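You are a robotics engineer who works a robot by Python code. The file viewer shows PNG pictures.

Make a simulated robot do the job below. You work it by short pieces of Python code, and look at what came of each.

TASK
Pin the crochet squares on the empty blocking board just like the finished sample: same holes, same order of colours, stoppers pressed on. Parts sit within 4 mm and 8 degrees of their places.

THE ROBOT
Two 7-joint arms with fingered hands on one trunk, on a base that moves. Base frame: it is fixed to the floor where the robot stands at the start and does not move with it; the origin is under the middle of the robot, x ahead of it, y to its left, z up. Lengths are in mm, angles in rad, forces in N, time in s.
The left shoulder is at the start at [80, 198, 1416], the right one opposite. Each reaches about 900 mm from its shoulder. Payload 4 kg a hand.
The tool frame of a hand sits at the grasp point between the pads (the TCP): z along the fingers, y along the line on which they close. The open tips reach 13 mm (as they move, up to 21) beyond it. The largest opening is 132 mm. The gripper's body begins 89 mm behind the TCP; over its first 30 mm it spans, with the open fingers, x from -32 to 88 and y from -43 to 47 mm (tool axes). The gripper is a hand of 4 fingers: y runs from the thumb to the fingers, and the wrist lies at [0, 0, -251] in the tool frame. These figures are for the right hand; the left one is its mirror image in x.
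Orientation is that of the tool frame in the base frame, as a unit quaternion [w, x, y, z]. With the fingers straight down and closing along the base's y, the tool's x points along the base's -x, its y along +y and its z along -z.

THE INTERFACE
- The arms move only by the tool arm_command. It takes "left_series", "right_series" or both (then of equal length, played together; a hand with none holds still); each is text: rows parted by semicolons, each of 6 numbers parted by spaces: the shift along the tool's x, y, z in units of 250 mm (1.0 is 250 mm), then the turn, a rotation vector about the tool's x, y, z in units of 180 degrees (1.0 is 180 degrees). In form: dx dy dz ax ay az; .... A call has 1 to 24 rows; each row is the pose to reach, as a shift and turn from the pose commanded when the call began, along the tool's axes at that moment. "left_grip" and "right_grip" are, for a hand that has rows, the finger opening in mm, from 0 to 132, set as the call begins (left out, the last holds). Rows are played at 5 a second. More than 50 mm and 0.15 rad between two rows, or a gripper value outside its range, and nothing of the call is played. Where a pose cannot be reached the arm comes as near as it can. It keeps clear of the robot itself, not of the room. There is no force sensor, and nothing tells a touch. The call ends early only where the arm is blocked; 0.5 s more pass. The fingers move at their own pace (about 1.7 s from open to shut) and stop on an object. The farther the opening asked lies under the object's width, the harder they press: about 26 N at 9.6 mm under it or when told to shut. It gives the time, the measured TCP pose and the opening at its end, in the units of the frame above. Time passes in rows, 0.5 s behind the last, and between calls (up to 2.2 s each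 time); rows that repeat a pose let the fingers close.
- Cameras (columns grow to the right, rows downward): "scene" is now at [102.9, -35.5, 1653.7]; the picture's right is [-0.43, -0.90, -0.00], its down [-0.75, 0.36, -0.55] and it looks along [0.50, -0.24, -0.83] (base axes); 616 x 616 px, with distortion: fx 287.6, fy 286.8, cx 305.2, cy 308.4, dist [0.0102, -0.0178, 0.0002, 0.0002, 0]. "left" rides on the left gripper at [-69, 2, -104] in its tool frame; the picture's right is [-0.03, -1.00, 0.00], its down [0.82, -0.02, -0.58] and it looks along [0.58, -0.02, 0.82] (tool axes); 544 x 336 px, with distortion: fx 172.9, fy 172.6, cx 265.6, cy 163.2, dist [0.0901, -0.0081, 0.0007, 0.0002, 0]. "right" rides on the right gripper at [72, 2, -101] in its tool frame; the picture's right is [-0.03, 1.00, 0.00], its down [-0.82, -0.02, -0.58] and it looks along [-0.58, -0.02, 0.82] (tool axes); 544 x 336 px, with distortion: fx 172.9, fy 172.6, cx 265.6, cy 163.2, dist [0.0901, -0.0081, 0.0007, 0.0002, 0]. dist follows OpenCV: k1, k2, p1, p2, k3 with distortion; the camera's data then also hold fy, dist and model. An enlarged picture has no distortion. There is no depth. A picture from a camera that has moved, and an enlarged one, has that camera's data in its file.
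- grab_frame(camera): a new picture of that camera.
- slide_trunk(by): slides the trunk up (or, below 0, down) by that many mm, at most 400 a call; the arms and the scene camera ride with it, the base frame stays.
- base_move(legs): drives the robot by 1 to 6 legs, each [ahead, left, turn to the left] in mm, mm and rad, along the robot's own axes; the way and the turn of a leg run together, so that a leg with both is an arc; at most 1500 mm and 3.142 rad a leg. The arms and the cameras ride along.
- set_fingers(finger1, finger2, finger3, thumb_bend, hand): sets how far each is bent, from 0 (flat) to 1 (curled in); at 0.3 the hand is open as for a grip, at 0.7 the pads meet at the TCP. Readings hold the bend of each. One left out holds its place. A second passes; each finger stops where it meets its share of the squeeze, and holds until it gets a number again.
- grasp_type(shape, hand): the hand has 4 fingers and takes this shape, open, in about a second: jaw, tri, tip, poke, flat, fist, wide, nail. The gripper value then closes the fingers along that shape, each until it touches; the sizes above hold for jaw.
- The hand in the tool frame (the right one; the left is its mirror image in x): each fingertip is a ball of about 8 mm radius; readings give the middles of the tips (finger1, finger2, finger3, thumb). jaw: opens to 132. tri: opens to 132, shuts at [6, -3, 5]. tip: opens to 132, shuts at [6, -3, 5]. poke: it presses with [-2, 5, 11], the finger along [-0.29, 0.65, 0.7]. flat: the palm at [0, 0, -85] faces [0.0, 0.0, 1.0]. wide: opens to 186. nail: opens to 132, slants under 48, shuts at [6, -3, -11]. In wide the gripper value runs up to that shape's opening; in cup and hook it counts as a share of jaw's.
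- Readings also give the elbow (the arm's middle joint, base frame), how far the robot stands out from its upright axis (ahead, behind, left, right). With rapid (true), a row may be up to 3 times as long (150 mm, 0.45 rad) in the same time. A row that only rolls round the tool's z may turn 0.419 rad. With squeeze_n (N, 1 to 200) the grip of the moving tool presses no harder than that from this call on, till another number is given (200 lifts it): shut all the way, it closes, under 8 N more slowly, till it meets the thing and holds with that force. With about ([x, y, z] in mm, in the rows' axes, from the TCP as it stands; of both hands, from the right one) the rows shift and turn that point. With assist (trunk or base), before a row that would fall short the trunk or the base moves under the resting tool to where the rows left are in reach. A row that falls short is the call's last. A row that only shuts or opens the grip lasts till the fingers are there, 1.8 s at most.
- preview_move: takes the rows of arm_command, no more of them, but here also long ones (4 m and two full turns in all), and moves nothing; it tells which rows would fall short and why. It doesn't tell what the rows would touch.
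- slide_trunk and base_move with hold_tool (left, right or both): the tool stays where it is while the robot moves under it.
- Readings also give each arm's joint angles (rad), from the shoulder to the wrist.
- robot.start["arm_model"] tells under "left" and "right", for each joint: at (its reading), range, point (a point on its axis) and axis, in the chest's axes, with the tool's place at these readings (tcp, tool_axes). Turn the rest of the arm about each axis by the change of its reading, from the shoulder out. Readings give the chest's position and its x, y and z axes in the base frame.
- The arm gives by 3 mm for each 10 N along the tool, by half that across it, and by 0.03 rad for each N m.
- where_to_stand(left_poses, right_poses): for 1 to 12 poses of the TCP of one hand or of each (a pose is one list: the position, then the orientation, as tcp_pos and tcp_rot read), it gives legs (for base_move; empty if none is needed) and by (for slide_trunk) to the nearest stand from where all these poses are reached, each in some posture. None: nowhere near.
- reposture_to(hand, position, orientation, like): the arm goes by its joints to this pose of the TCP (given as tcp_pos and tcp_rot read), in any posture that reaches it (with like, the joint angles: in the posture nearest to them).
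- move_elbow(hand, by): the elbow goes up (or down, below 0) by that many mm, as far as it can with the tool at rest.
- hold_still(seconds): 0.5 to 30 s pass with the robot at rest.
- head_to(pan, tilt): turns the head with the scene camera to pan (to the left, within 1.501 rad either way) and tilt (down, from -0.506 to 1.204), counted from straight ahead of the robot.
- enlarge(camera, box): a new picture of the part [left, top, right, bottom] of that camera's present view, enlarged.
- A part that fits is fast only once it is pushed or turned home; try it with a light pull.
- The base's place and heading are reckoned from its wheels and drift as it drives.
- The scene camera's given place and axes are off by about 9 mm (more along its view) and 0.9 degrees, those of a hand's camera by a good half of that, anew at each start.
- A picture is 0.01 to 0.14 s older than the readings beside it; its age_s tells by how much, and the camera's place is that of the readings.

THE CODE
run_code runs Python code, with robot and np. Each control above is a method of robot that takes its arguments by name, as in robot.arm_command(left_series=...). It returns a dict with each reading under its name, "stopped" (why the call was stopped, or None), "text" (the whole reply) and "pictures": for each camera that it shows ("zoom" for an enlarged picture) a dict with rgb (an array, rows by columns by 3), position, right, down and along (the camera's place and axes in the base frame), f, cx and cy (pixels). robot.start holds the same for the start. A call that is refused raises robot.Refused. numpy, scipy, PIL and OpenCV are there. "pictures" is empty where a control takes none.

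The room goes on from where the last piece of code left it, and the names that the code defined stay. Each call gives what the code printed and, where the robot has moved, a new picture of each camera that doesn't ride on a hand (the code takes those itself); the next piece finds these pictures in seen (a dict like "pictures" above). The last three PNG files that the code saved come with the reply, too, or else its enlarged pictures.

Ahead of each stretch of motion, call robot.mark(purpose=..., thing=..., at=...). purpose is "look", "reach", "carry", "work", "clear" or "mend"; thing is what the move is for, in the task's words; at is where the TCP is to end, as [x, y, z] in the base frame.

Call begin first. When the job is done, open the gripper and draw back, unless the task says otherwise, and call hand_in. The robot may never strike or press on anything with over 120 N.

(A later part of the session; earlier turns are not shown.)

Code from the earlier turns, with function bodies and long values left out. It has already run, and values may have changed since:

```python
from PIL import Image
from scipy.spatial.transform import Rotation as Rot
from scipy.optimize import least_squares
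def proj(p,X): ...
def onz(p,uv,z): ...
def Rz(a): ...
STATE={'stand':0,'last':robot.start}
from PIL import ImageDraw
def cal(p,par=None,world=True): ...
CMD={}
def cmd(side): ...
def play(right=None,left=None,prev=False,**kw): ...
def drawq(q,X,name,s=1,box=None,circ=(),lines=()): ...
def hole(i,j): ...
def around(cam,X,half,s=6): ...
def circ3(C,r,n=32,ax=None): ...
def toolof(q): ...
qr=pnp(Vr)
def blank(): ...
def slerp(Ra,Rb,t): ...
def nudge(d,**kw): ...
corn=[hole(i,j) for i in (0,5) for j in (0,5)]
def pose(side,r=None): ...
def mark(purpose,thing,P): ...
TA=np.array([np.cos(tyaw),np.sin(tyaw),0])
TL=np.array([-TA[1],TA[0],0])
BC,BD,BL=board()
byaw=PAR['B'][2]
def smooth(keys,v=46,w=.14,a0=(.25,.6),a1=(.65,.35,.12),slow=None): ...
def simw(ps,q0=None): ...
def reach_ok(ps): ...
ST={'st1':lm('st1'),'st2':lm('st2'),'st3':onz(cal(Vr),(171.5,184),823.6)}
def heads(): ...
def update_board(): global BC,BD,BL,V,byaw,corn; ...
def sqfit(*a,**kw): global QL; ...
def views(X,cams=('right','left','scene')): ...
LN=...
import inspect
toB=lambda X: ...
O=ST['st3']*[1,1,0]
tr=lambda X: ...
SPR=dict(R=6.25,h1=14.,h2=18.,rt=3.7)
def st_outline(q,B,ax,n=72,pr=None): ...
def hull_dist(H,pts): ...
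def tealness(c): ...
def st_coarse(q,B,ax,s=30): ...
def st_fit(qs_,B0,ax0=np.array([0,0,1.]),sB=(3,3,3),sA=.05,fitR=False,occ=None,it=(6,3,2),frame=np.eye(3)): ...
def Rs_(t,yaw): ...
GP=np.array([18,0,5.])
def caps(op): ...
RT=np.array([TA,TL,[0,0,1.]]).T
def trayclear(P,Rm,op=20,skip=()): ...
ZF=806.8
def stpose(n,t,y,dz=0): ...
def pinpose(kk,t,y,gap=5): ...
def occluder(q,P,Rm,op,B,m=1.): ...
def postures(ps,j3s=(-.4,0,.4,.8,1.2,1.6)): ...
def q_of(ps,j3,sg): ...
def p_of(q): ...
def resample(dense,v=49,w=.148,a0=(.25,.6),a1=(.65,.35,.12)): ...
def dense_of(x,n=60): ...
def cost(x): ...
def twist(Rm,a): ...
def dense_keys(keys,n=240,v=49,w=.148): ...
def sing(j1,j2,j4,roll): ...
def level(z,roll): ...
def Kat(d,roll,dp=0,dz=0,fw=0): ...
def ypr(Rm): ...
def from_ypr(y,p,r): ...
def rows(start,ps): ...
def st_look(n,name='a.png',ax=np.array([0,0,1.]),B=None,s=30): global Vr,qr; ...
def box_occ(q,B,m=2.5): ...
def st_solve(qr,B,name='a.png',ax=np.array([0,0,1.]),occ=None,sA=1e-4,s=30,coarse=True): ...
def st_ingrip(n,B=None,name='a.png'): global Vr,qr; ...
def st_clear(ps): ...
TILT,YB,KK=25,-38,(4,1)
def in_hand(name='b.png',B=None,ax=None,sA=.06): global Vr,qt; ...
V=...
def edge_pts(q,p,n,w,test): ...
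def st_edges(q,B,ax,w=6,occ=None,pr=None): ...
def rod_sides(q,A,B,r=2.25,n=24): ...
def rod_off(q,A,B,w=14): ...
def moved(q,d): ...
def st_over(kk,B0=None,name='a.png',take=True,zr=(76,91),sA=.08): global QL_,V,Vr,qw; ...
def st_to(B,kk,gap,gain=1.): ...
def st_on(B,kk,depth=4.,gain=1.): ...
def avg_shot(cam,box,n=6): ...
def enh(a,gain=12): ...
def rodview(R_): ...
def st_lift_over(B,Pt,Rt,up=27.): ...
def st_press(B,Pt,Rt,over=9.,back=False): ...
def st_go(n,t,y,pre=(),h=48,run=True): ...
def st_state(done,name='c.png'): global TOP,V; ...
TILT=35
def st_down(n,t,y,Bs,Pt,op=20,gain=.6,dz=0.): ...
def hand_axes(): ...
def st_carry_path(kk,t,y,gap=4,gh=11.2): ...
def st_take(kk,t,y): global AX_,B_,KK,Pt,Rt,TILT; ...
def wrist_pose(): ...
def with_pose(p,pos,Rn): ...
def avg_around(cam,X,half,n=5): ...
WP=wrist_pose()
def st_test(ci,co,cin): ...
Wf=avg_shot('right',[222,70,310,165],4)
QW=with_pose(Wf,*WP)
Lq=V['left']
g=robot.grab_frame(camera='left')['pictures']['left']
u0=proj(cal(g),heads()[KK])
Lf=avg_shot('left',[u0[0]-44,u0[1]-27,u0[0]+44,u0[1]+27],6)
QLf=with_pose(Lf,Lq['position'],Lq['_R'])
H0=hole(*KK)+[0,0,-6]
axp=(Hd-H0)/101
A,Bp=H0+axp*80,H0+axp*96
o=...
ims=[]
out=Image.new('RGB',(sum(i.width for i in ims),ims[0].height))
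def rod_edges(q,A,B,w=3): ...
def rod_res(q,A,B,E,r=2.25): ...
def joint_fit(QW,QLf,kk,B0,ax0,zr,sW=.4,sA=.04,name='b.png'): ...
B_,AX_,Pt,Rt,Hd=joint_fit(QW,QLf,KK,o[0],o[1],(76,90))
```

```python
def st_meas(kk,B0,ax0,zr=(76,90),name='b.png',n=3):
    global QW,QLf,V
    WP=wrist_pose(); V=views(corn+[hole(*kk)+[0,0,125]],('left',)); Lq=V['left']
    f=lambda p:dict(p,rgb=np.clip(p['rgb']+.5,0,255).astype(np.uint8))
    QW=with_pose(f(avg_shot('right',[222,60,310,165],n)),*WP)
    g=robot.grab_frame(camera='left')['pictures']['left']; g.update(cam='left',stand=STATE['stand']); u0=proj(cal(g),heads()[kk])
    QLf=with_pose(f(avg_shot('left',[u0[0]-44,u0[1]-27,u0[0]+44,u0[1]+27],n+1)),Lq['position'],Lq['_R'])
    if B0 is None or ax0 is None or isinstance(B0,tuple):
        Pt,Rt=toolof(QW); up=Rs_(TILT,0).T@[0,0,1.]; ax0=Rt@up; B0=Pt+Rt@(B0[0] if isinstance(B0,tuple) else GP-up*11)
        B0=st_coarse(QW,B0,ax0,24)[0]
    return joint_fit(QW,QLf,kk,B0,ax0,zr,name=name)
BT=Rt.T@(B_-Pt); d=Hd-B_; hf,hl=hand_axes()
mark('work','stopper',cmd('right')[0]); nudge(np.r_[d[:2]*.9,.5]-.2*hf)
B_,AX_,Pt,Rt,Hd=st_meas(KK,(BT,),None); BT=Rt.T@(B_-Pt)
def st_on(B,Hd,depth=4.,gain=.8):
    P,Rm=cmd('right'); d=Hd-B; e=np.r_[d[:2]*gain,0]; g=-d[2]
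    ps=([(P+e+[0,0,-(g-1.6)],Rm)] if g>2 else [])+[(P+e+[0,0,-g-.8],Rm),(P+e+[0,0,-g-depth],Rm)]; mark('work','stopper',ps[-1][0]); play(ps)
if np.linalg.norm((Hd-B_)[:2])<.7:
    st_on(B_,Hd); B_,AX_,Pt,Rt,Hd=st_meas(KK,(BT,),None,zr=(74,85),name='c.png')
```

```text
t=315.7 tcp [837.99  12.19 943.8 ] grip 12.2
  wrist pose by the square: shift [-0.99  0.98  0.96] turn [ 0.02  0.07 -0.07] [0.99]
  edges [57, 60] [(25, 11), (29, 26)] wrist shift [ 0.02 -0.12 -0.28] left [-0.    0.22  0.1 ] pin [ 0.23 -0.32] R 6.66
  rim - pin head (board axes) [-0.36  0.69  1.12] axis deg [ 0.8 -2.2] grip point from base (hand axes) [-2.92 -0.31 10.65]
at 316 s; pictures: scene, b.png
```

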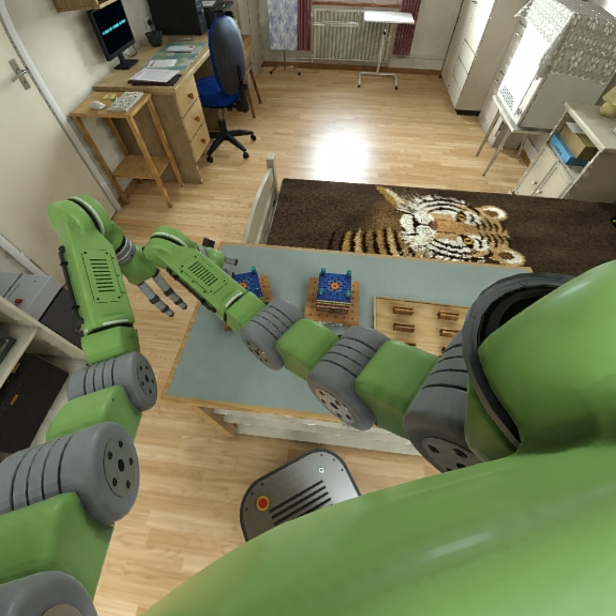

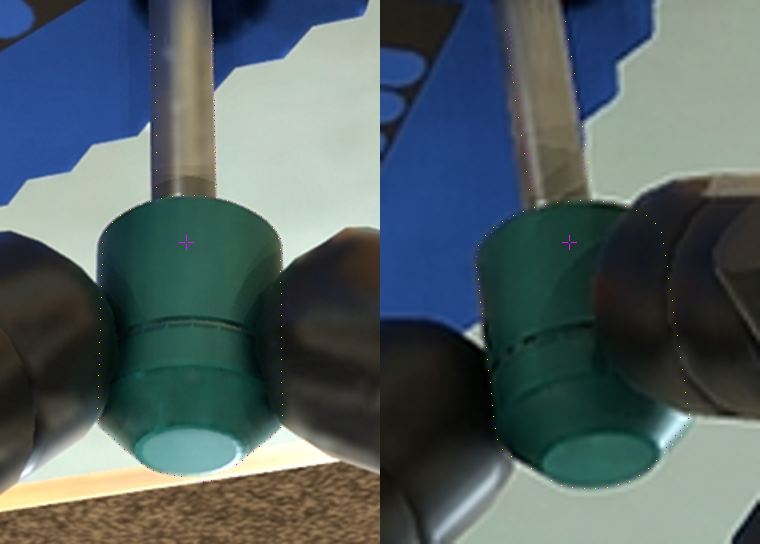

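```python
st_on(B_,Hd,gain=.55); B_,AX_,Pt,Rt,Hd=st_meas(KK,(BT,),None,zr=(74,85),name='c.png')
```

```text
t=316.6 tcp [837.19  11.89 937.9 ] grip 12.2
  wrist pose by the square: shift [-2.01  2.64 -0.25] turn [-0.03  0.01 -0.01] [1.0]
  edges [59, 62] [(30, 7), (29, 25)] wrist shift [-0.26 -0.05 -0.15] left [-0.05  0.2   0.07] pin [ 1.66 -0.96] R 6.70
  rim - pin head (board axes) [-0.86  0.6  -4.53] axis deg [ 0.8 -2.3] grip point from base (hand axes) [-3.37 -0.34 11.  ]
at 317 s; pictures: scene, c.png
```

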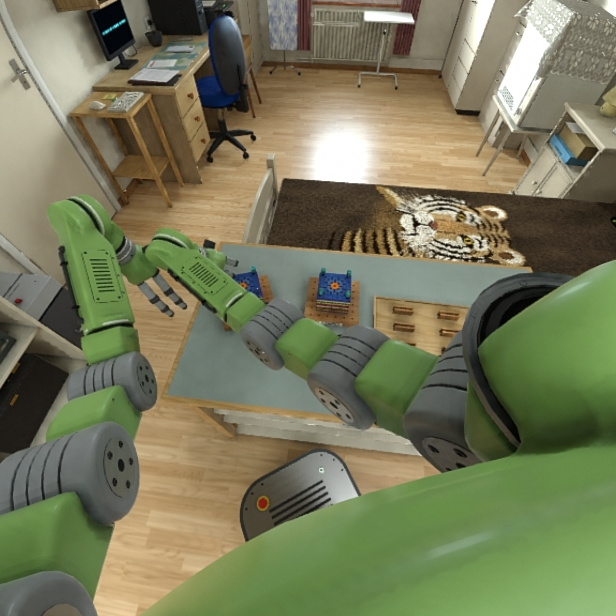

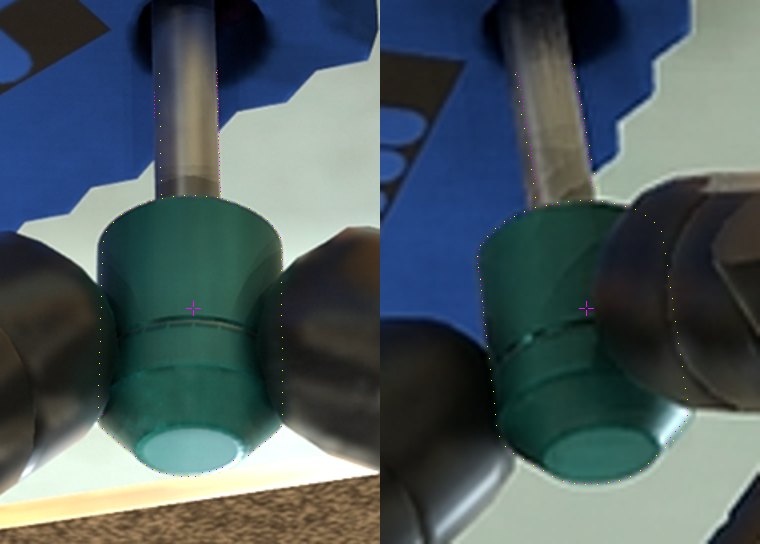

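```python
def st_home(B,kk,aim=(-.5,0)):
    P,Rm=cmd('right'); tgt=hole(*kk)+[0,0,85-.5]+aim[0]*BD+aim[1]*BL; d=tgt-B
    ps=[(P+d*[.3,.3,.5],Rm),(P+d*[.8,.8,.85],Rm),(P+d,Rm)]; mark('work','stopper',ps[-1][0]); play(ps); LN[kk]=(aim[0]*BD+aim[1]*BL)[:2]
def st_seat(kk,BT=None,B0=None,name='b.png'):
    """place of a seated stopper, and of the pinch against it"""
    global TOP,V,QW,QLf
    V=views(corn+[hole(*kk)+[0,0,125]],('left',)); Lq=V['left']
    C,Rq=TOP; p=around('right',[C+Rq@[a,b,3] for a in(-49,49) for b in(-49,49)],4,s=3); q=cal(p)
    C2,R2,ql_,sd=sqfit([Lq],C,Rq,prior=(3,3,.05,.0005,.0005,.04),coarse=4.5); TOP=(C2,R2); print('  top square',np.round(toB(C2),2),'turn %.1f'%np.degrees(Rot.from_matrix(Rz(-byaw)@R2).as_rotvec())[2],ql_)
    WP=wrist_pose(); f=lambda p:dict(p,rgb=np.clip(p['rgb']+.5,0,255).astype(np.uint8))
    QW=with_pose(f(avg_shot('right',[222,50,310,165],2)),*WP); Pt,Rt=toolof(QW); B0=Pt+Rt@BT if B0 is None else B0
    B0=st_coarse(QW,B0,np.array([0,0,1.]),24)[0]; o=st_fit([QW,Lq],B0,sA=.02,sB=(3,3,3),it=(12,7,4,2,2)); B=o[0]; Hr=Rz(-np.arctan2(-Rt[1,0],-Rt[0,0])); LN[kk]=(B-hole(*kk))[:2]/.9
    print('  rim from its hole',np.round(Rz(-byaw)@(B-hole(*kk)),2),'edges',o[3],'res %.2f'%o[4],'grip point from base (hand axes)',np.round(Hr@(Pt+Rt@GP-B),2))
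    ims=[]
    for q_,e,r_,s_ in zip((QW,Lq),o[5],(170,68),(1.4,3.5)):
        uv=proj(q_,B+[0,0,6]); bx=np.array([uv[0]-r_*.8,uv[1]-r_,uv[0]+r_*.8,uv[1]+r_]).astype(int); im=drawq(dict(q_,rgb=np.clip(q_['rgb']*1.4,0,255).astype(np.uint8)),[],None,s_,box=list(bx)); dd=ImageDraw.Draw(im)
        for pts,col in ((st_outline(q_,B,o[1])[0],(255,255,0)),(e,(255,0,255))):
            for p_ in (pts-bx[:2]+.5)*s_-.5: dd.point([round(p_[0]),round(p_[1])],fill=col)
        ims.append(im)
    out=Image.new('RGB',(sum(i.width for i in ims),ims[0].height)); out.paste(ims[0],(0,0)); out.paste(ims[1],(ims[0].width,0)); out.save(name); return B,Pt,Rt
SPR['R']=6.73
BT=Rt.T@(B_-Pt); st_home(B_,KK,(-.8,.3)); B_,Pt,Rt=st_seat(KK,BT)
```

```text
t=317.3 tcp [834.39  14.69 931.8 ] grip 12.2
  top square [ 2.15  0.29 68.2 ] turn -1.4 [0.85]
  wrist pose by the square: shift [-0.18  1.34  0.34] turn [-0.03  0.04 -0.03] [0.97]
  rim from its hole [ 0.4   0.5  85.28] edges [52, 57] res 0.39 grip point from base (hand axes) [-3.54 -0.39 10.76]
at 317 s; pictures: scene, b.png
```

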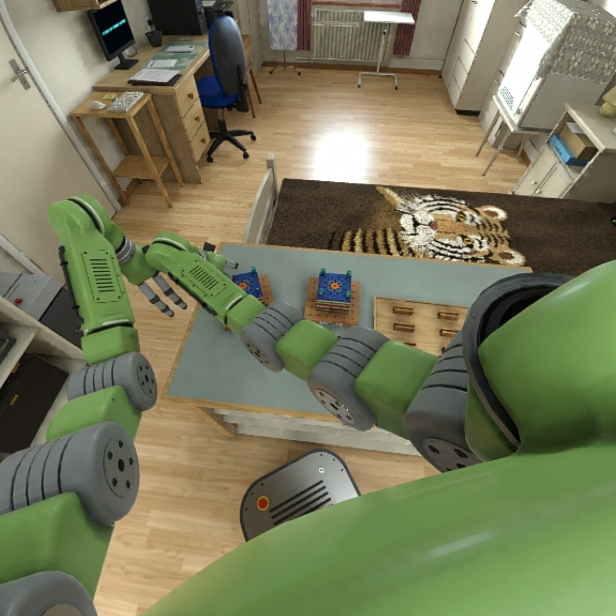

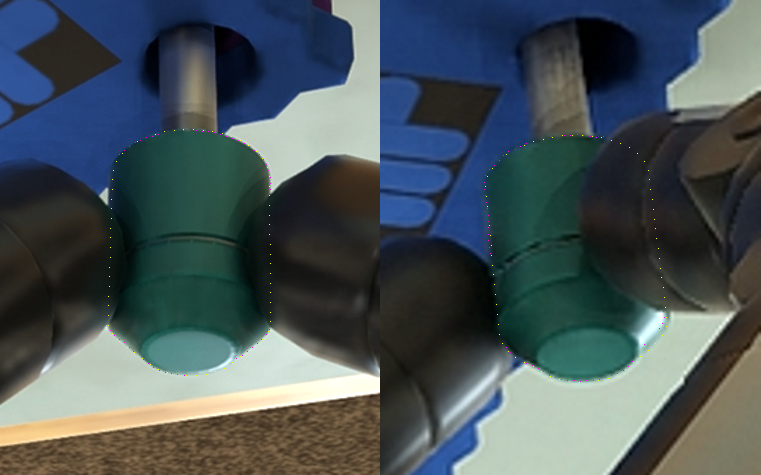

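```python
st_lift_over(B_,Pt,Rt,up=28.); B_,Pt,Rt=st_seat(KK,B0=B_)
```

```text
t=318.7 tcp [837.39  12.89 950.8 ] grip 18.1
  top square [ 2.2   0.25 68.2 ] turn -1.4 [1.0]
  wrist pose by the square: shift [-0.83  1.   -0.06] turn [ 0.02  0.07 -0.12] [0.97]
  rim from its hole [ 0.43 -0.08 84.88] edges [72, 94] res 0.37 grip point from base (hand axes) [-0.51  0.87 29.06]
at 319 s; pictures: scene, b.png
```

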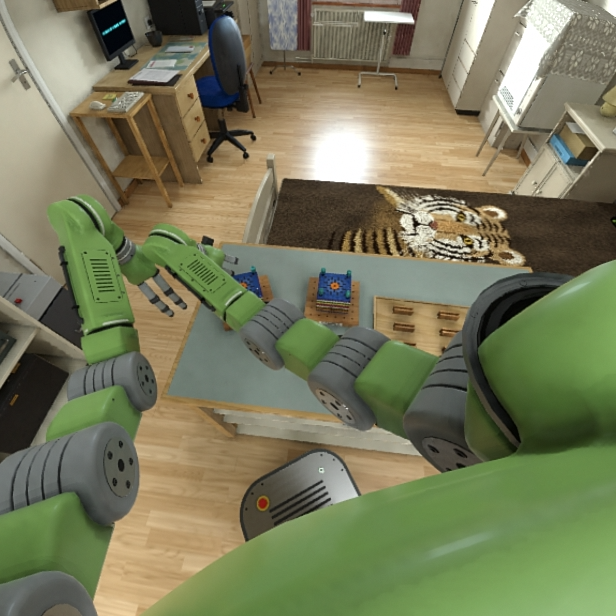

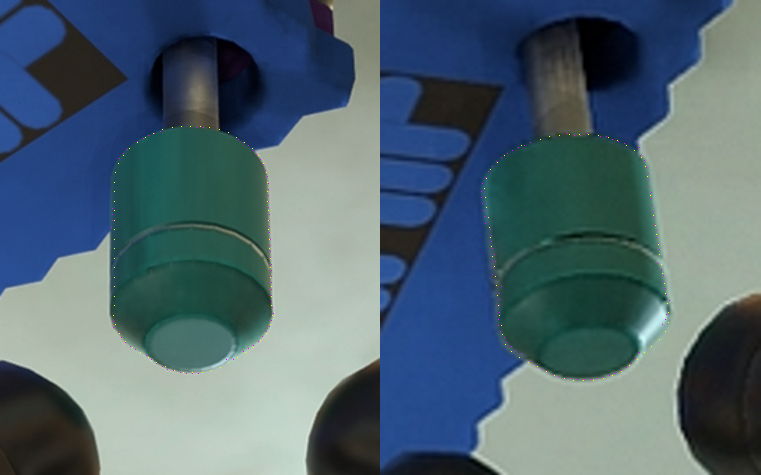

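```python
def st_press(B,Pt,Rt,over=11.5):
    P,Rm=cmd('right'); g=Pt+Rt@GP-B; gap=g[2]-23.7; e=np.r_[-g[:2]*.8,0]
    ps=[(P+e+[0,0,z-gap],Rm) for z in (max(3,gap-1.5),-1,-.62*over,-over,-over,-.45*over,2,9)]
    mark('work','stopper',ps[4][0]); return play(ps,right_grip=0,squeeze_n=200)
r=st_press(B_,Pt,Rt); print(r['stopped']); B_,Pt,Rt=st_seat(KK,B0=B_)
```

```text
t=320.8 tcp [835.49  12.19 952.2 ] grip 0.2
None
  top square [ 2.12  0.45 68.2 ] turn -1.2 [1.0]
  wrist pose by the square: shift [-1.41  1.98  0.91] turn [-0.03  0.09 -0.07] [0.97]
  rim from its hole [ 1.97 -2.89 85.43] edges [53, 93] res 0.33 grip point from base (hand axes) [-3.96 -0.21 30.67]
at 321 s; pictures: scene, b.png
```

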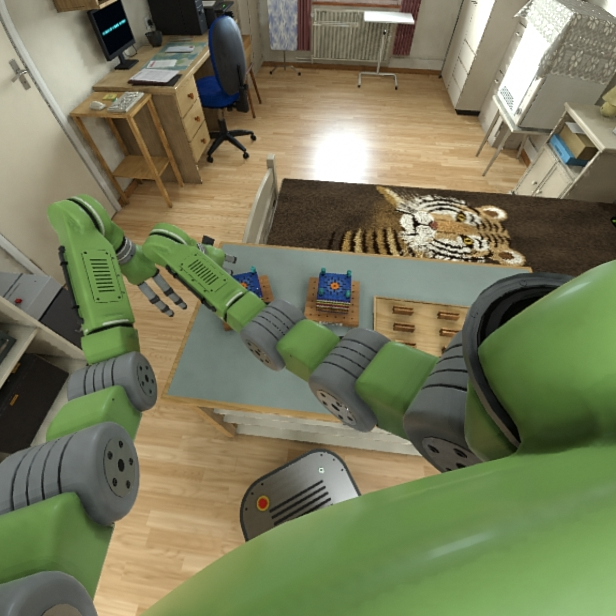

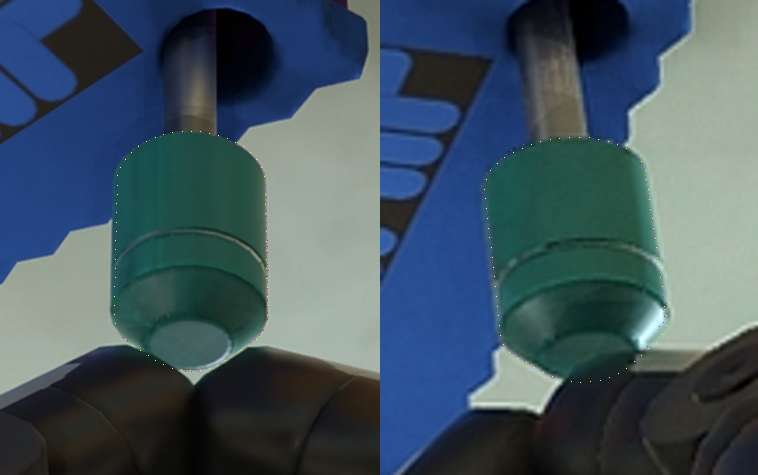

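```python
def st_around(B,Pt,Rt,op=19.5,h=10.5):
    P,Rm=cmd('right'); d=B+[0,0,h]-(Pt+Rt@GP)
    ps=[(P+d*[.7,.7,.05],Rm),(P+d*[1,1,.4],Rm),(P+d*[1,1,.85],Rm),(P+d,Rm)]; mark('mend','stopper',ps[-1][0]); play(ps,right_grip=op,squeeze_n=3)
st_around(B_+.12*np.r_[(B_-hole(*KK))[:2],0],Pt,Rt); B_,Pt,Rt=st_seat(KK,B0=B_)
```

```text
t=321.9 tcp [839.99   9.79 932.9 ] grip 19.6
  top square [ 2.14  0.4  68.2 ] turn -1.2 [0.91]
  wrist pose by the square: shift [-0.61  0.67  0.24] turn [ 0.04  0.05 -0.08] [0.98]
  rim from its hole [ 2.08 -2.95 85.38] edges [70, 104] res 0.28 grip point from base (hand axes) [ 0.76  0.69 11.7 ]
at 322 s; pictures: scene, b.png
```

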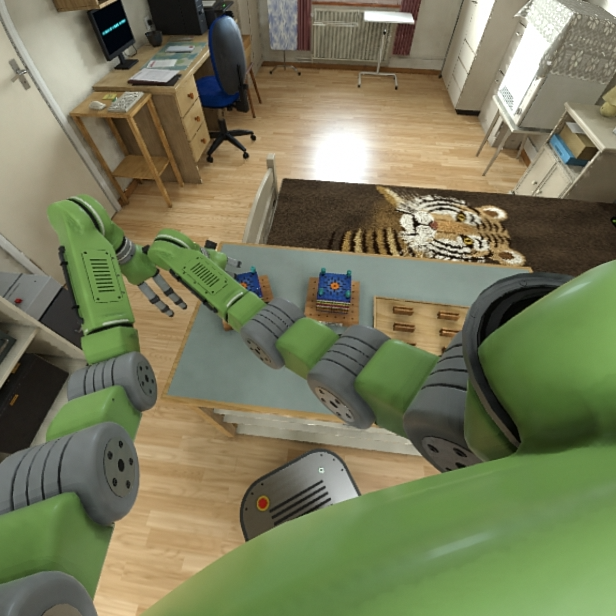

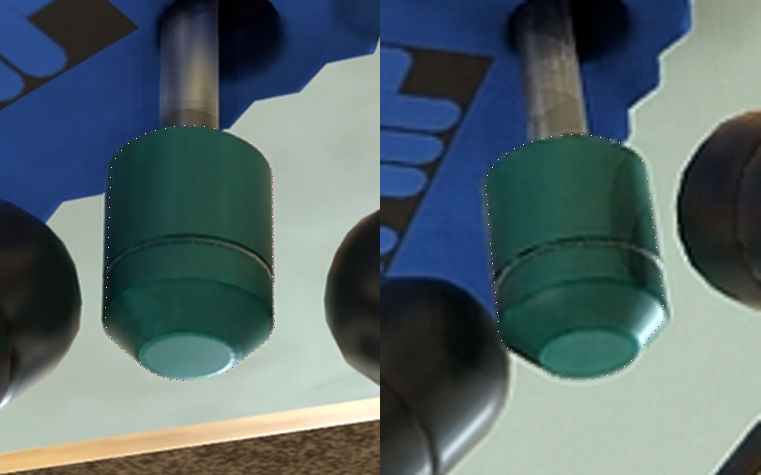

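```python
P,Rm=cmd('right'); hf,hl=hand_axes(); mark('work','stopper',P+[0,0,12]); play([(P,Rm)],right_grip=11.4,squeeze_n=3)
e=np.r_[(hole(*KK)-B_)[:2]*1.1,0]-.6*hl
play([(P+e*.3,Rm),(P+e+[0,0,1],Rm),(P+e+[0,0,7],Rm),(P+e+[0,0,11.8],Rm)])
B_,Pt,Rt=st_seat(KK,B0=B_+e+[0,0,11.8])
```

```text
t=322.8 tcp [839.99   9.79 933.  ] grip 12.8
 t=324.1 tcp [837.89  12.19 946.7 ] grip 12.3
  top square [ 1.96  0.43 68.2 ] turn -1.1 [1.0]
  wrist pose by the square: shift [-1.03  1.45 -0.32] turn [ 0.02  0.04 -0.11] [0.98]
  rim from its hole [ 0.25  0.26 97.15] edges [55, 64] res 0.30 grip point from base (hand axes) [ 0.75 -0.43 11.85]
at 324 s; pictures: scene, b.png
```

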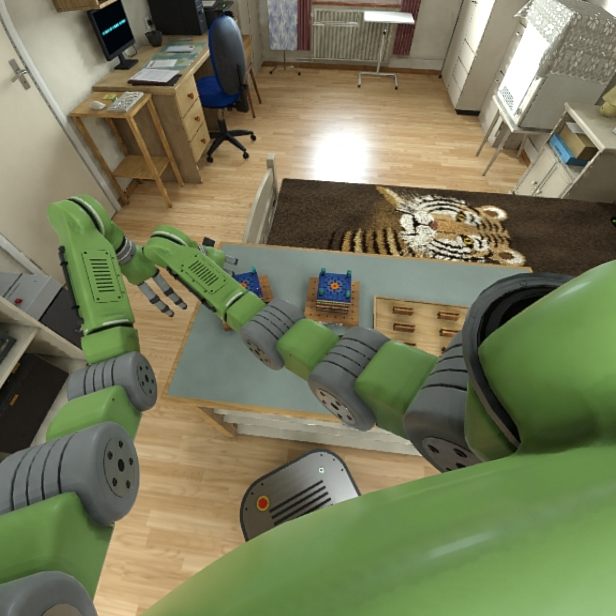

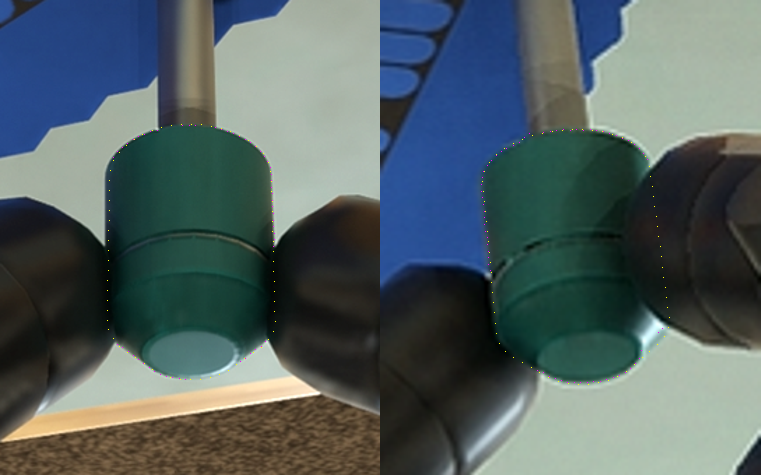

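```python
P,Rm=cmd('right'); BT=Rt.T@(B_-Pt); d=hole(*KK)+[0,0,84.3]-.4*BD-B_
ps=[(P+d*f,Rm) for f in (.35,.8,1)]; mark('work','stopper',ps[-1][0]); play(ps); B_,Pt,Rt=st_seat(KK,BT)
```

```text
t=324.9 tcp [837.19  12.99 932.1 ] grip 12.3
  top square [ 1.98  0.45 68.2 ] turn -1.0 [0.89]
  wrist pose by the square: shift [ 0.04  0.98 -0.21] turn [ 0.02  0.06 -0.07] [0.99]
  rim from its hole [ 0.37  0.98 85.35] edges [56, 63] res 0.35 grip point from base (hand axes) [ 0.54 -0.29 11.03]
at 325 s; pictures: scene, b.png
```

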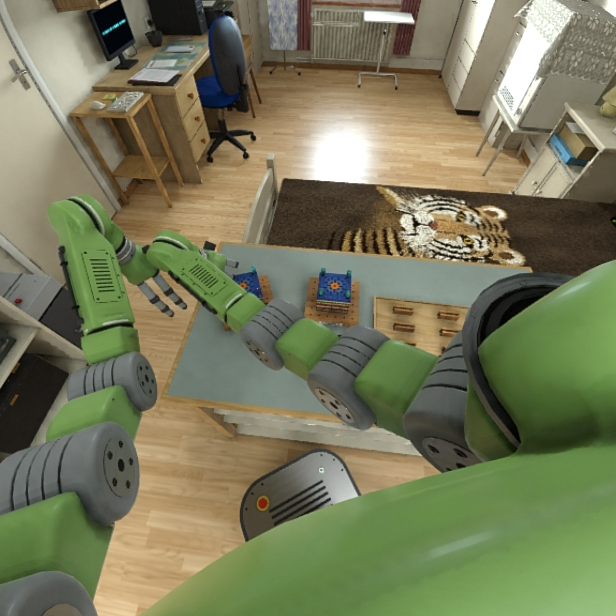

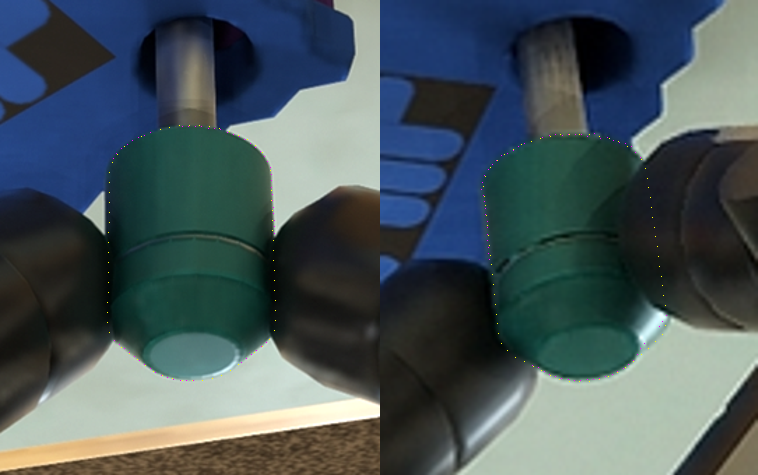

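```python
DONE=[(4,1),(4,4)]
o=st_fit([V['left']],hole(4,1)+np.r_[LN[(4,1)]*.9,85],sB=(.7,.7,.2),sA=.03,it=(5,3,2)); print('far right stopper',toB(o[0])-toB(hole(4,1)),o[3]); B2=o[0]
P,Rm=cmd('right'); d=B2+.12*np.r_[(B2-hole(4,1))[:2],0]+[0,0,10.2]-(Pt+Rt@GP); dxy=d*[1,1,0]
ps=[(P,Rm),(P+[0,0,6],Rm),(P+[0,0,20],Rm),(P+dxy*.2+[0,0,27],Rm),(P+dxy*.62+[0,0,28],Rm),(P+dxy*.93+[0,0,25],Rm),(P+dxy+[0,0,14],Rm),(P+dxy+[0,0,d[2]+3],Rm),(P+d,Rm)]
mark('mend','stopper',ps[-1][0]); play(ps,right_grip=20.5); KK=(4,1); B_,Pt,Rt=st_seat(KK,B0=B2)
```

```text
far right stopper [ 1.13 -3.33 85.02] [52]
 t=327.7 tcp [841.98 -70.51 931.5 ] grip 21.3
  top square [ 1.84  0.5  68.2 ] turn -1.0 [1.0]
  wrist pose by the square: shift [-0.7   0.63 -0.31] turn [ 0.01 -0.02 -0.04] [0.46]
  rim from its hole [ 0.83 -3.12 85.26] edges [76, 86] res 0.37 grip point from base (hand axes) [ 1.13 -0.53  8.82]
at 328 s; pictures: scene, b.png
```

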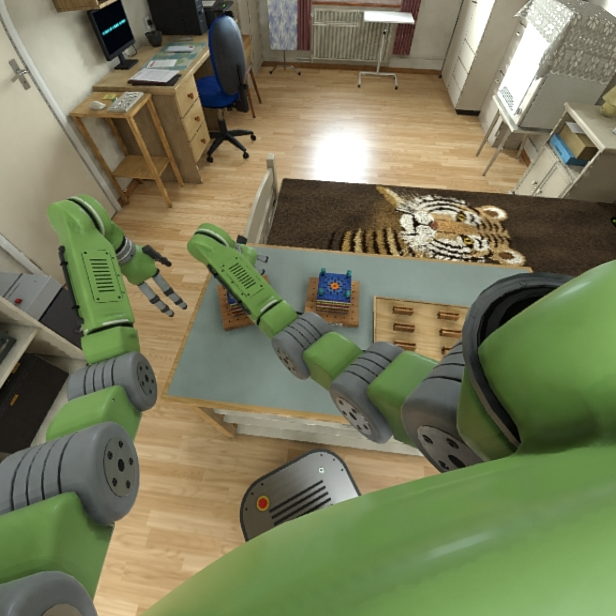

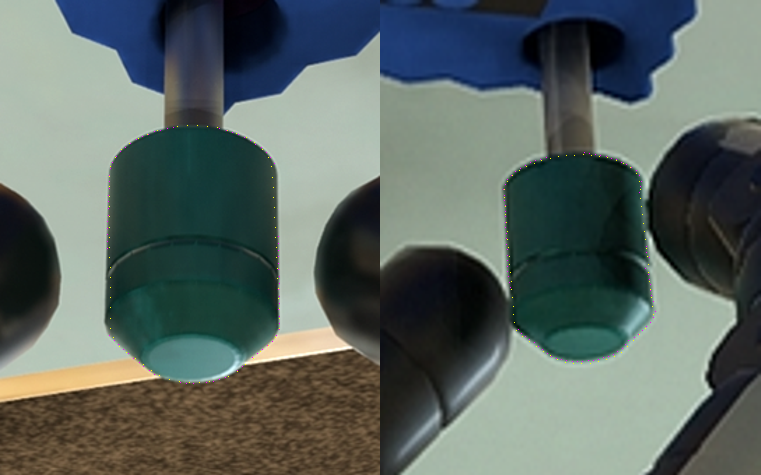

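```python
P,Rm=cmd('right'); hf,hl=hand_axes(); mark('mend','stopper',P); play([(P,Rm)],right_grip=11.4,squeeze_n=3)
e=np.r_[(hole(*KK)-B_)[:2]*1.1,0]+.4*hl-.5*BD
play([(P+e*.5,Rm),(P+e,Rm)]); B_,Pt,Rt=st_seat(KK,B0=hole(*KK)+[0,0,85])
```

```text
t=328.6 tcp [841.98 -70.41 931.6 ] grip 13.6
 t=329.5 tcp [839.18 -66.51 931.4 ] grip 12.5
  top square [ 1.15  0.65 68.2 ] turn -1.5 [1.0]
  wrist pose by the square: shift [-0.41  0.76  0.15] turn [ 0.04 -0.03 -0.04] [0.5]
  rim from its hole [-2.13 -0.2  85.21] edges [59, 58] res 0.31 grip point from base (hand axes) [ 1.36 -0.05  8.8 ]
at 329 s; pictures: scene, b.png
```

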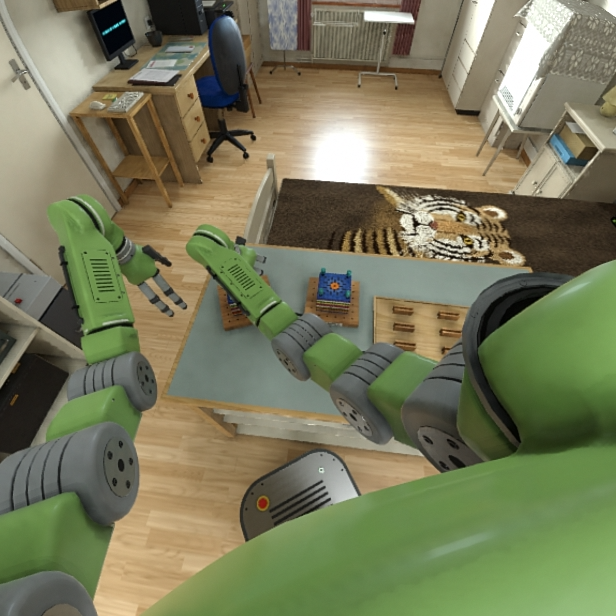

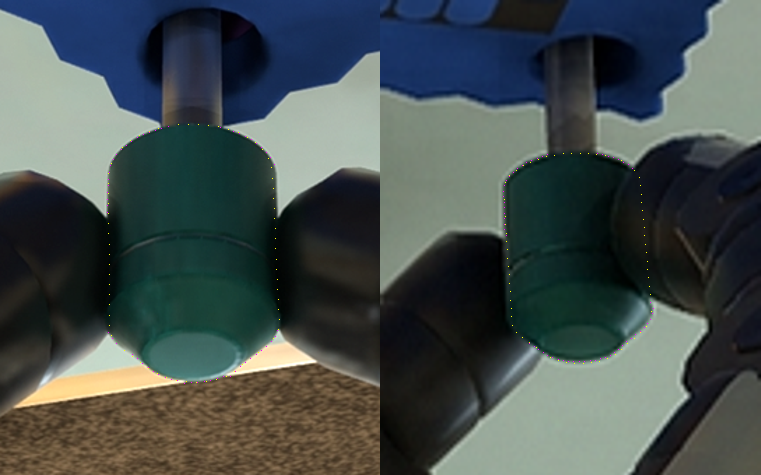

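```python
nudge(1.5*BD); LN[KK]=np.zeros(2)
def st_go(n,t,y,h=48,run=True,op=20):
    P,Rm=cmd('right'); pre=[(P,Rm),(P+[0,0,5],Rm)]; P=pre[-1][0]; end=stpose(n,t,y,h); Re=end[1]; a0=tr(P); a1=tr(end[0]); zc=976
    W=lambda a,l,z:O+a*TA+l*TL+[0,0,z]; am=max(a1[0],-20)
    K=[(P,Rm),(P+[0,0,22],Rm),(np.r_[(P-36*TL)[:2],971],slerp(Rm,Re,.03)),(W(am*.3+a0[0]*.7,480,zc),slerp(Rm,Re,.25)),(W(am*.7+a0[0]*.3,290,zc),slerp(Rm,Re,.55)),(W(a1[0]*.6+am*.4,a1[1]*.7+75,end[0][2]+42),slerp(Rm,Re,.9)),end]
    ps=pre+smooth(K,v=49,w=.148,a0=(.3,.6),a1=(.65,.35,.12)); print(len(ps),st_clear(ps[4:]),[np.round(q_,2).tolist() for q_ in simw(ps)[-13::4]])
    if not run or len(ps)>24 or not reach_ok(ps): return False
    mark('reach','stopper',end[0]); play(ps,right_grip=op); return True
ok=st_go('st2',25,-45)
if ok: update_board(); st_state(DONE); Bs,Pt,Rt=st_look('st2')
```

```text
t=330.2 tcp [841.48 -67.51 929.9 ] grip 10.8
22 {'sample': np.float64(18.9), 'pins': np.float64(36.1)} [[0.11, -0.24, 0.66, 1.78, 0.42, -2.34, 0.07], [0.65, -0.5, 0.61, 2.1, 0.54, -2.22, -0.32], [1.38, -0.43, 0.41, 2.11, 0.69, -2.01, -0.94], [1.67, -0.29, 0.31, 1.97, 0.74, -1.91, -1.22]]
 t=336.6 tcp [ 323.78 -626.32  875.2 ] grip 19.3
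board [789.28 -20.67   2.47] moved [-0.09 -0.09  0.03] 31 holes, median 0.09
top square [ 1.09  0.65 68.17] turn -1.5 [1.0, 1.0]
  (1, 1) pin [ 0.2 -0.3] [0.69 0.79]
  (1, 4) pin [2.3 0.1] [0.72 0.78]
  (4, 1) stopper rim [ 0.17 -0.03 85.05] axis [-0.3  0.1] [98, 105] 0.21
  (4, 4) stopper rim [-0.32  0.06 85.  ] axis [-0.5 -0.7] [105, 98] 0.28
st2 match 0.74 edges [107] res 0.35 base by size [ 0.66 -1.34  3.74] on floor [ 2.31 -3.12  0.  ] axis [-0.02  0.06  1.  ]
at 337 s; pictures: scene, c.png, a.png
```

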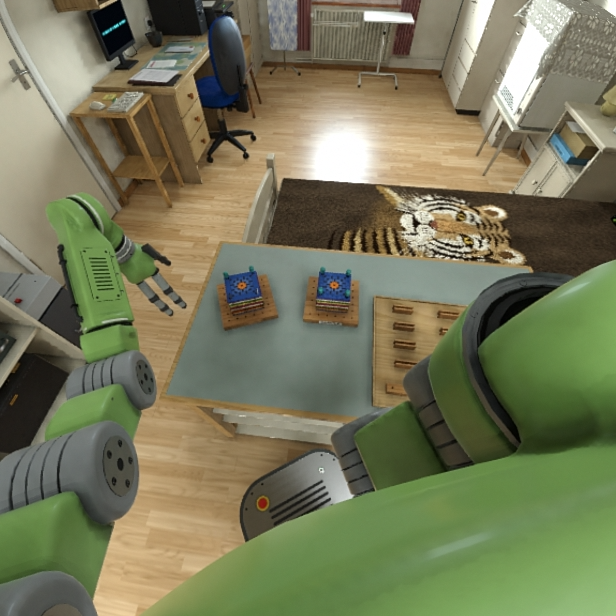

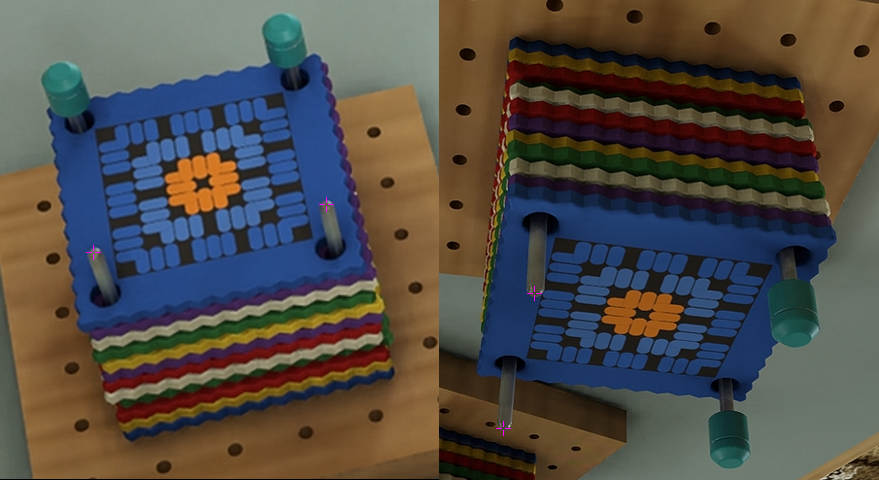

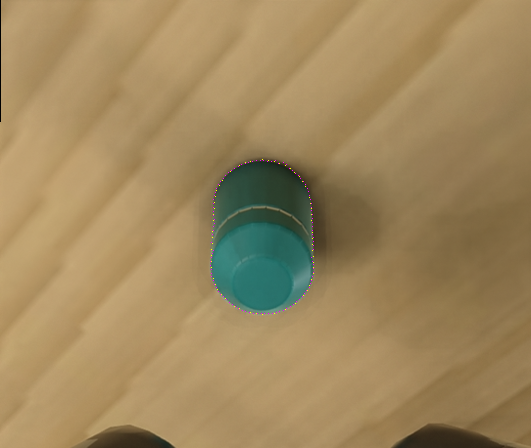

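```python
o=st_fit([qr],Bs,sA=.05,it=(4,2,2)); E=o[5][0]; up=np.array([0,0,1.])
def res(x): return hull_dist(st_outline(qr,Bs+x[:3],up,pr=dict(R=6.75,h1=x[3],h2=x[4],rt=x[5]))[2],E)
for fix in (None,):
    s=least_squares(lambda x:np.r_[res(x),(x[3:]-[14,16.9,3.85])/3],np.r_[0,0,0,14,16.9,3.85],loss='soft_l1',f_scale=.5,jac='3-point',diff_step=None); print(np.round(s.x,2),np.median(np.abs(s.fun)),RT.T@(Bs+s.x[:3]-np.r_[ST['st2'][:2],ZF]))
Bf=Bs+s.x[:3]; uv=proj(qr,Bf+[0,0,9])
im=drawq(qr,[],None,5,box=(uv[0]-80,uv[1]-95,uv[0]+80,uv[1]+95),circ=[circ3(Bf,6.75,60),circ3(Bf+[0,0,10],6.75,60),circ3(Bf+[0,0,s.x[3]],6.75,60),circ3(Bf+[0,0,s.x[4]],s.x[5],40)]); im.save('b.png')
print(RT.T@(Pt-cmd('right')[0]), RT.T@(pose('right')[0]-cmd('right')[0]))
```

```text
[-0.25  0.58  0.86 13.16 16.9   3.85] 0.20389385773535074 [ 0.21 -0.9   4.6 ]
[ 3.05 -0.28 -2.  ] [ 2.5  -0.31 -3.04]
at 337 s; pictures: b.png
```

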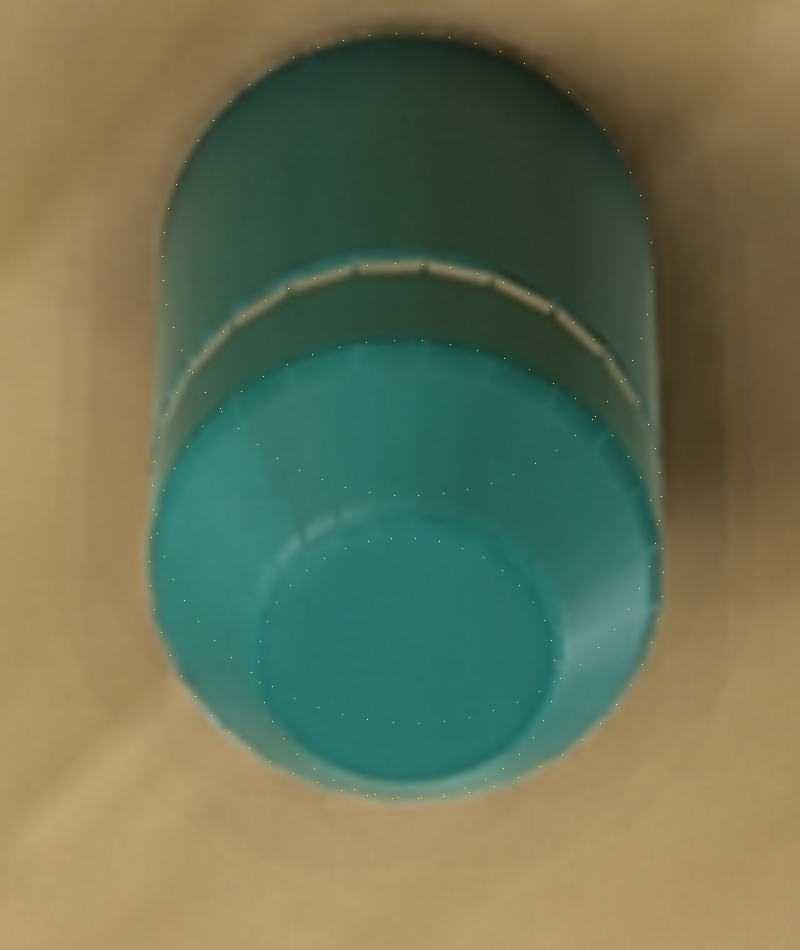

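```python
Lq=V['left']; g=robot.grab_frame(camera='left')['pictures']['left']; g.update(cam='left',stand=STATE['stand']); out=[]
for kk in DONE:
    B0=hole(*kk)+np.r_[LN[kk]*.9,85]; u0=proj(cal(g),B0); p=avg_shot('left',[u0[0]-44,u0[1]-27,u0[0]+44,u0[1]+27],6); p['rgb']=np.clip(p['rgb']+.5,0,255).astype(np.uint8); q_=with_pose(p,Lq['position'],Lq['_R'])
    E=st_edges(q_,B0,up,3)
    s=least_squares(lambda x:np.r_[hull_dist(st_outline(q_,B0+x[:3],up,pr=dict(R=x[3],h1=x[4],h2=x[5],rt=x[6]))[2],E)/.4,x[:3]/.3,(x[4:]-[13.5,16.9,3.9])/1.],np.r_[0,0,0,6.8,13.5,16.9,3.9],loss='soft_l1',jac='3-point'); print(kk,len(E),np.round(s.x,2))
# the pin's width by the same finder, as a check of its bias
for kk in ((1,1),):
    H0=hole(*kk)+[0,0,-6]; axp=(heads()[kk]-H0)/101; A,Bp=H0+axp*84,H0+axp*97; u0=proj(cal(g),Bp); p=avg_shot('left',[u0[0]-44,u0[1]-27,u0[0]+44,u0[1]+27],6); p['rgb']=np.clip(p['rgb']+.5,0,255).astype(np.uint8); q_=with_pose(p,Lq['position'],Lq['_R'])
    ER=rod_edges(q_,A,Bp,2); r_=rod_res(q_,A,Bp,ER); n0=len(ER[0]); print('rod',n0,len(ER[1]),2.25+(np.median(r_[:n0])+np.median(r_[n0:]))/2*np.linalg.norm(A-q_['position'])/q_['f'])
blank()
```

```text
(4, 1) 97 [ 0.02 -0.07  0.15  6.82 13.62 16.49  4.19]
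(4, 4) 103 [-0.02 -0.15  0.19  6.86 13.42 16.45  4.22]
rod 30 30 2.5592105152226083
at 337 s; pictures: z.png
```

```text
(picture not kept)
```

```python
SPR.update(R=6.9,h1=13.5,h2=16.7,rt=4.0)
o=st_solve(qr,Bs,'b.png',coarse=False); Bs=o[0]; Bfl=onz(qr,proj(qr,Bs),ZF); print(RT.T@(Bs-Bfl),o[4])
Bs0=(Bs+Bfl)/2; ST['st2'][:2]=Bs0[:2]; TILT=25
st_down('st2',25,-45,Bs0,Pt,gain=.8,dz=(Bs0[2]-ZF)-.3); Bs,Pt,Rt=st_ingrip('st2'); hf,hl=hand_axes(); g=Pt+Rt@GP-Bs; print('hand axes',g@hf,g@hl,g[2])
```

```text
[-0.64  0.68  1.44] 0.2191726691047247
 t=338.0 tcp [ 322.58 -627.72  830.4 ] grip 19.3
st2 edges [44] res 0.42 grip point from the base (ahead,left,up): by size [ 2.17 -1.8  10.89] by height [ 0.66 -0.25 13.24] by place [ 1.17 -0.9  13.24] [[17.7, 17.8, 4.5], [-17.8, 18.2, 4.7], [-17.1, -17.8, 5.9], [18.6, -17.2, 6.1]]
hand axes 2.8104900616429895 0.26419305263392795 10.890722281113199
at 338 s; pictures: scene, b.png, a.png
```

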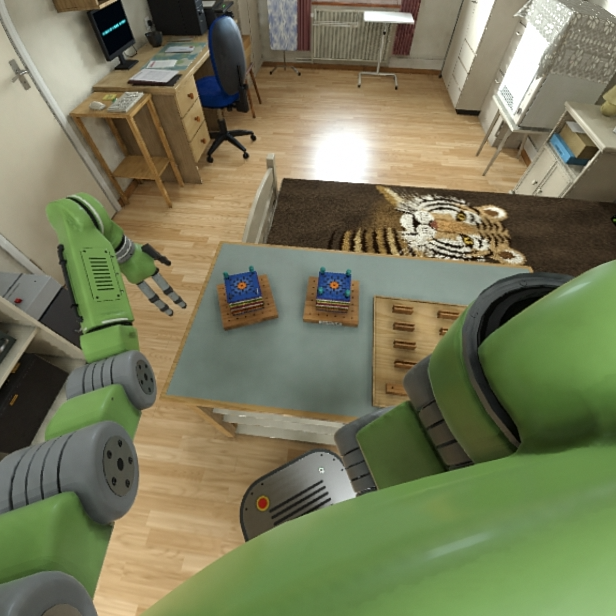

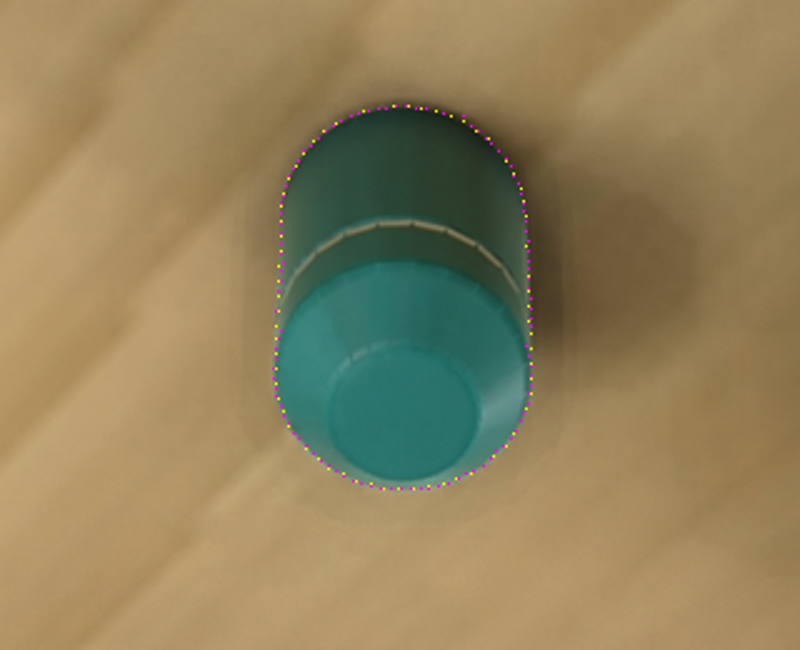

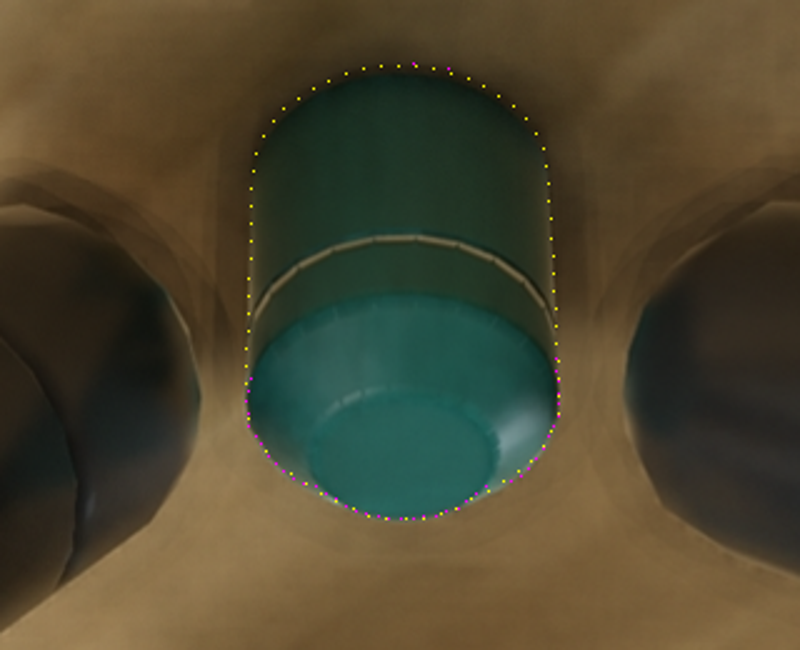

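```python
def st_meas2(kk,BT=None,zr=(76,89),name='b.png',n=2):
    global QW,QLf,V
    V=views(corn+[hole(*kk)+[0,0,125]],('left',)); Lq=V['left']; f=lambda p:dict(p,rgb=np.clip(p['rgb']+.5,0,255).astype(np.uint8))
    QW=cal(f(avg_shot('right',[222,52,310,160],n)))
    g=robot.grab_frame(camera='left')['pictures']['left']; g.update(cam='left',stand=STATE['stand']); u0=proj(cal(g),heads()[kk])
    QLf=with_pose(f(avg_shot('left',[u0[0]-44,u0[1]-27,u0[0]+44,u0[1]+27],n+1)),Lq['position'],Lq['_R'])
    H0=hole(*kk)+[0,0,-6]; axp=(heads()[kk]-H0)/101; A,Bp=H0+axp*(zr[0]+6),H0+axp*(zr[1]+6); dw=rod_off(QW,A,Bp,w=26); QW=moved(QW,-dw)
    Pt,Rt=toolof(QW); up=Rs_(TILT,0).T@[0,0,1.]; ax0=Rt@up; B0=st_coarse(QW,Pt+Rt@(GP-up*11 if BT is None else BT),ax0,24)[0]
    B1=st_coarse(QLf,B0,ax0,12)[0]; d=B1-B0; d=d-Rt[:,1]*(d@Rt[:,1]); QW=moved(QW,d)
    return joint_fit(QW,QLf,kk,B0+d,ax0,zr,sW=1.8,name=name)
src=inspect.getsource(joint_fit).replace("R0=6.75","R0=6.9").replace("rod_res(q_,A,Bp,e)","rod_res(q_,A,Bp,e,2.5)").replace("rod_sides(q_,A,Bp,n=10)","rod_sides(q_,A,Bp,2.5,n=10)"); exec(src); JF_SRC=src
def rod_edges(q,A,B,w=3):
    c,a,b=rod_sides(q,A,B,2.5,n=30); n=a-c; n/=np.linalg.norm(n,axis=1)[:,None]; t=lambda ci,co,cin:np.linalg.norm(ci-co)>14
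    return edge_pts(q,a,n,w,t),edge_pts(q,b,-n,w,t)
def st_take(kk,t,y,fix=np.zeros(3)):
    global TILT,KK,B_,AX_,Pt,Rt,Hd,BT
    TILT,KK=t,kk; P,Rm=cmd('right'); old=CMD['right']; CMD['right']=(P+fix,Rm); ps=st_carry_path(kk,t,y); CMD['right']=old
    print(len(ps),st_clear(ps[:-3]),[np.round(q_,2).tolist() for q_ in simw(ps)[3::6]])
    if len(ps)>24 or not reach_ok(ps): return False
    mark('reach','stopper',P+fix); play([(P+fix,Rm)]*2,right_grip=11.6,squeeze_n=3); mark('carry','stopper',ps[-1][0]); play(ps)
    B_,AX_,Pt,Rt,Hd=st_meas2(kk); BT=Rt.T@(B_-Pt); return True
st_take((1,4),25,-38,fix=-1.2*hf-.2*hl+[0,0,-1.])
```

```text
23 {'sample': np.float64(47.0), 'pins': np.float64(4.8)} [[1.5, -0.47, 0.61, 1.89, 0.71, -1.96, -1.08], [0.49, -0.62, 0.91, 1.89, 0.56, -2.32, -0.13], [-0.21, -0.19, 0.96, 1.32, 0.49, -2.41, 0.33], [-0.42, 0.42, 0.56, 0.87, 0.3, -2.1, 0.31]]
 t=338.8 tcp [ 321.38 -627.02  830.1 ] grip 15.3
 t=344.1 tcp [764.79   8.9  945.9 ] grip 13.9
  edges [60, 54] [(30, 30), (30, 30)] wrist shift [-0.04  0.19  0.13] left [-0.02  0.09 -0.01] pin [ 0.2  -0.23] R 6.94
  rim - pin head (board axes) [0.67 1.57 5.1 ] axis deg [-0.   1.1] grip point from base (hand axes) [ 0.33  0.01 10.87]
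at 344 s; pictures: scene, b.png
```

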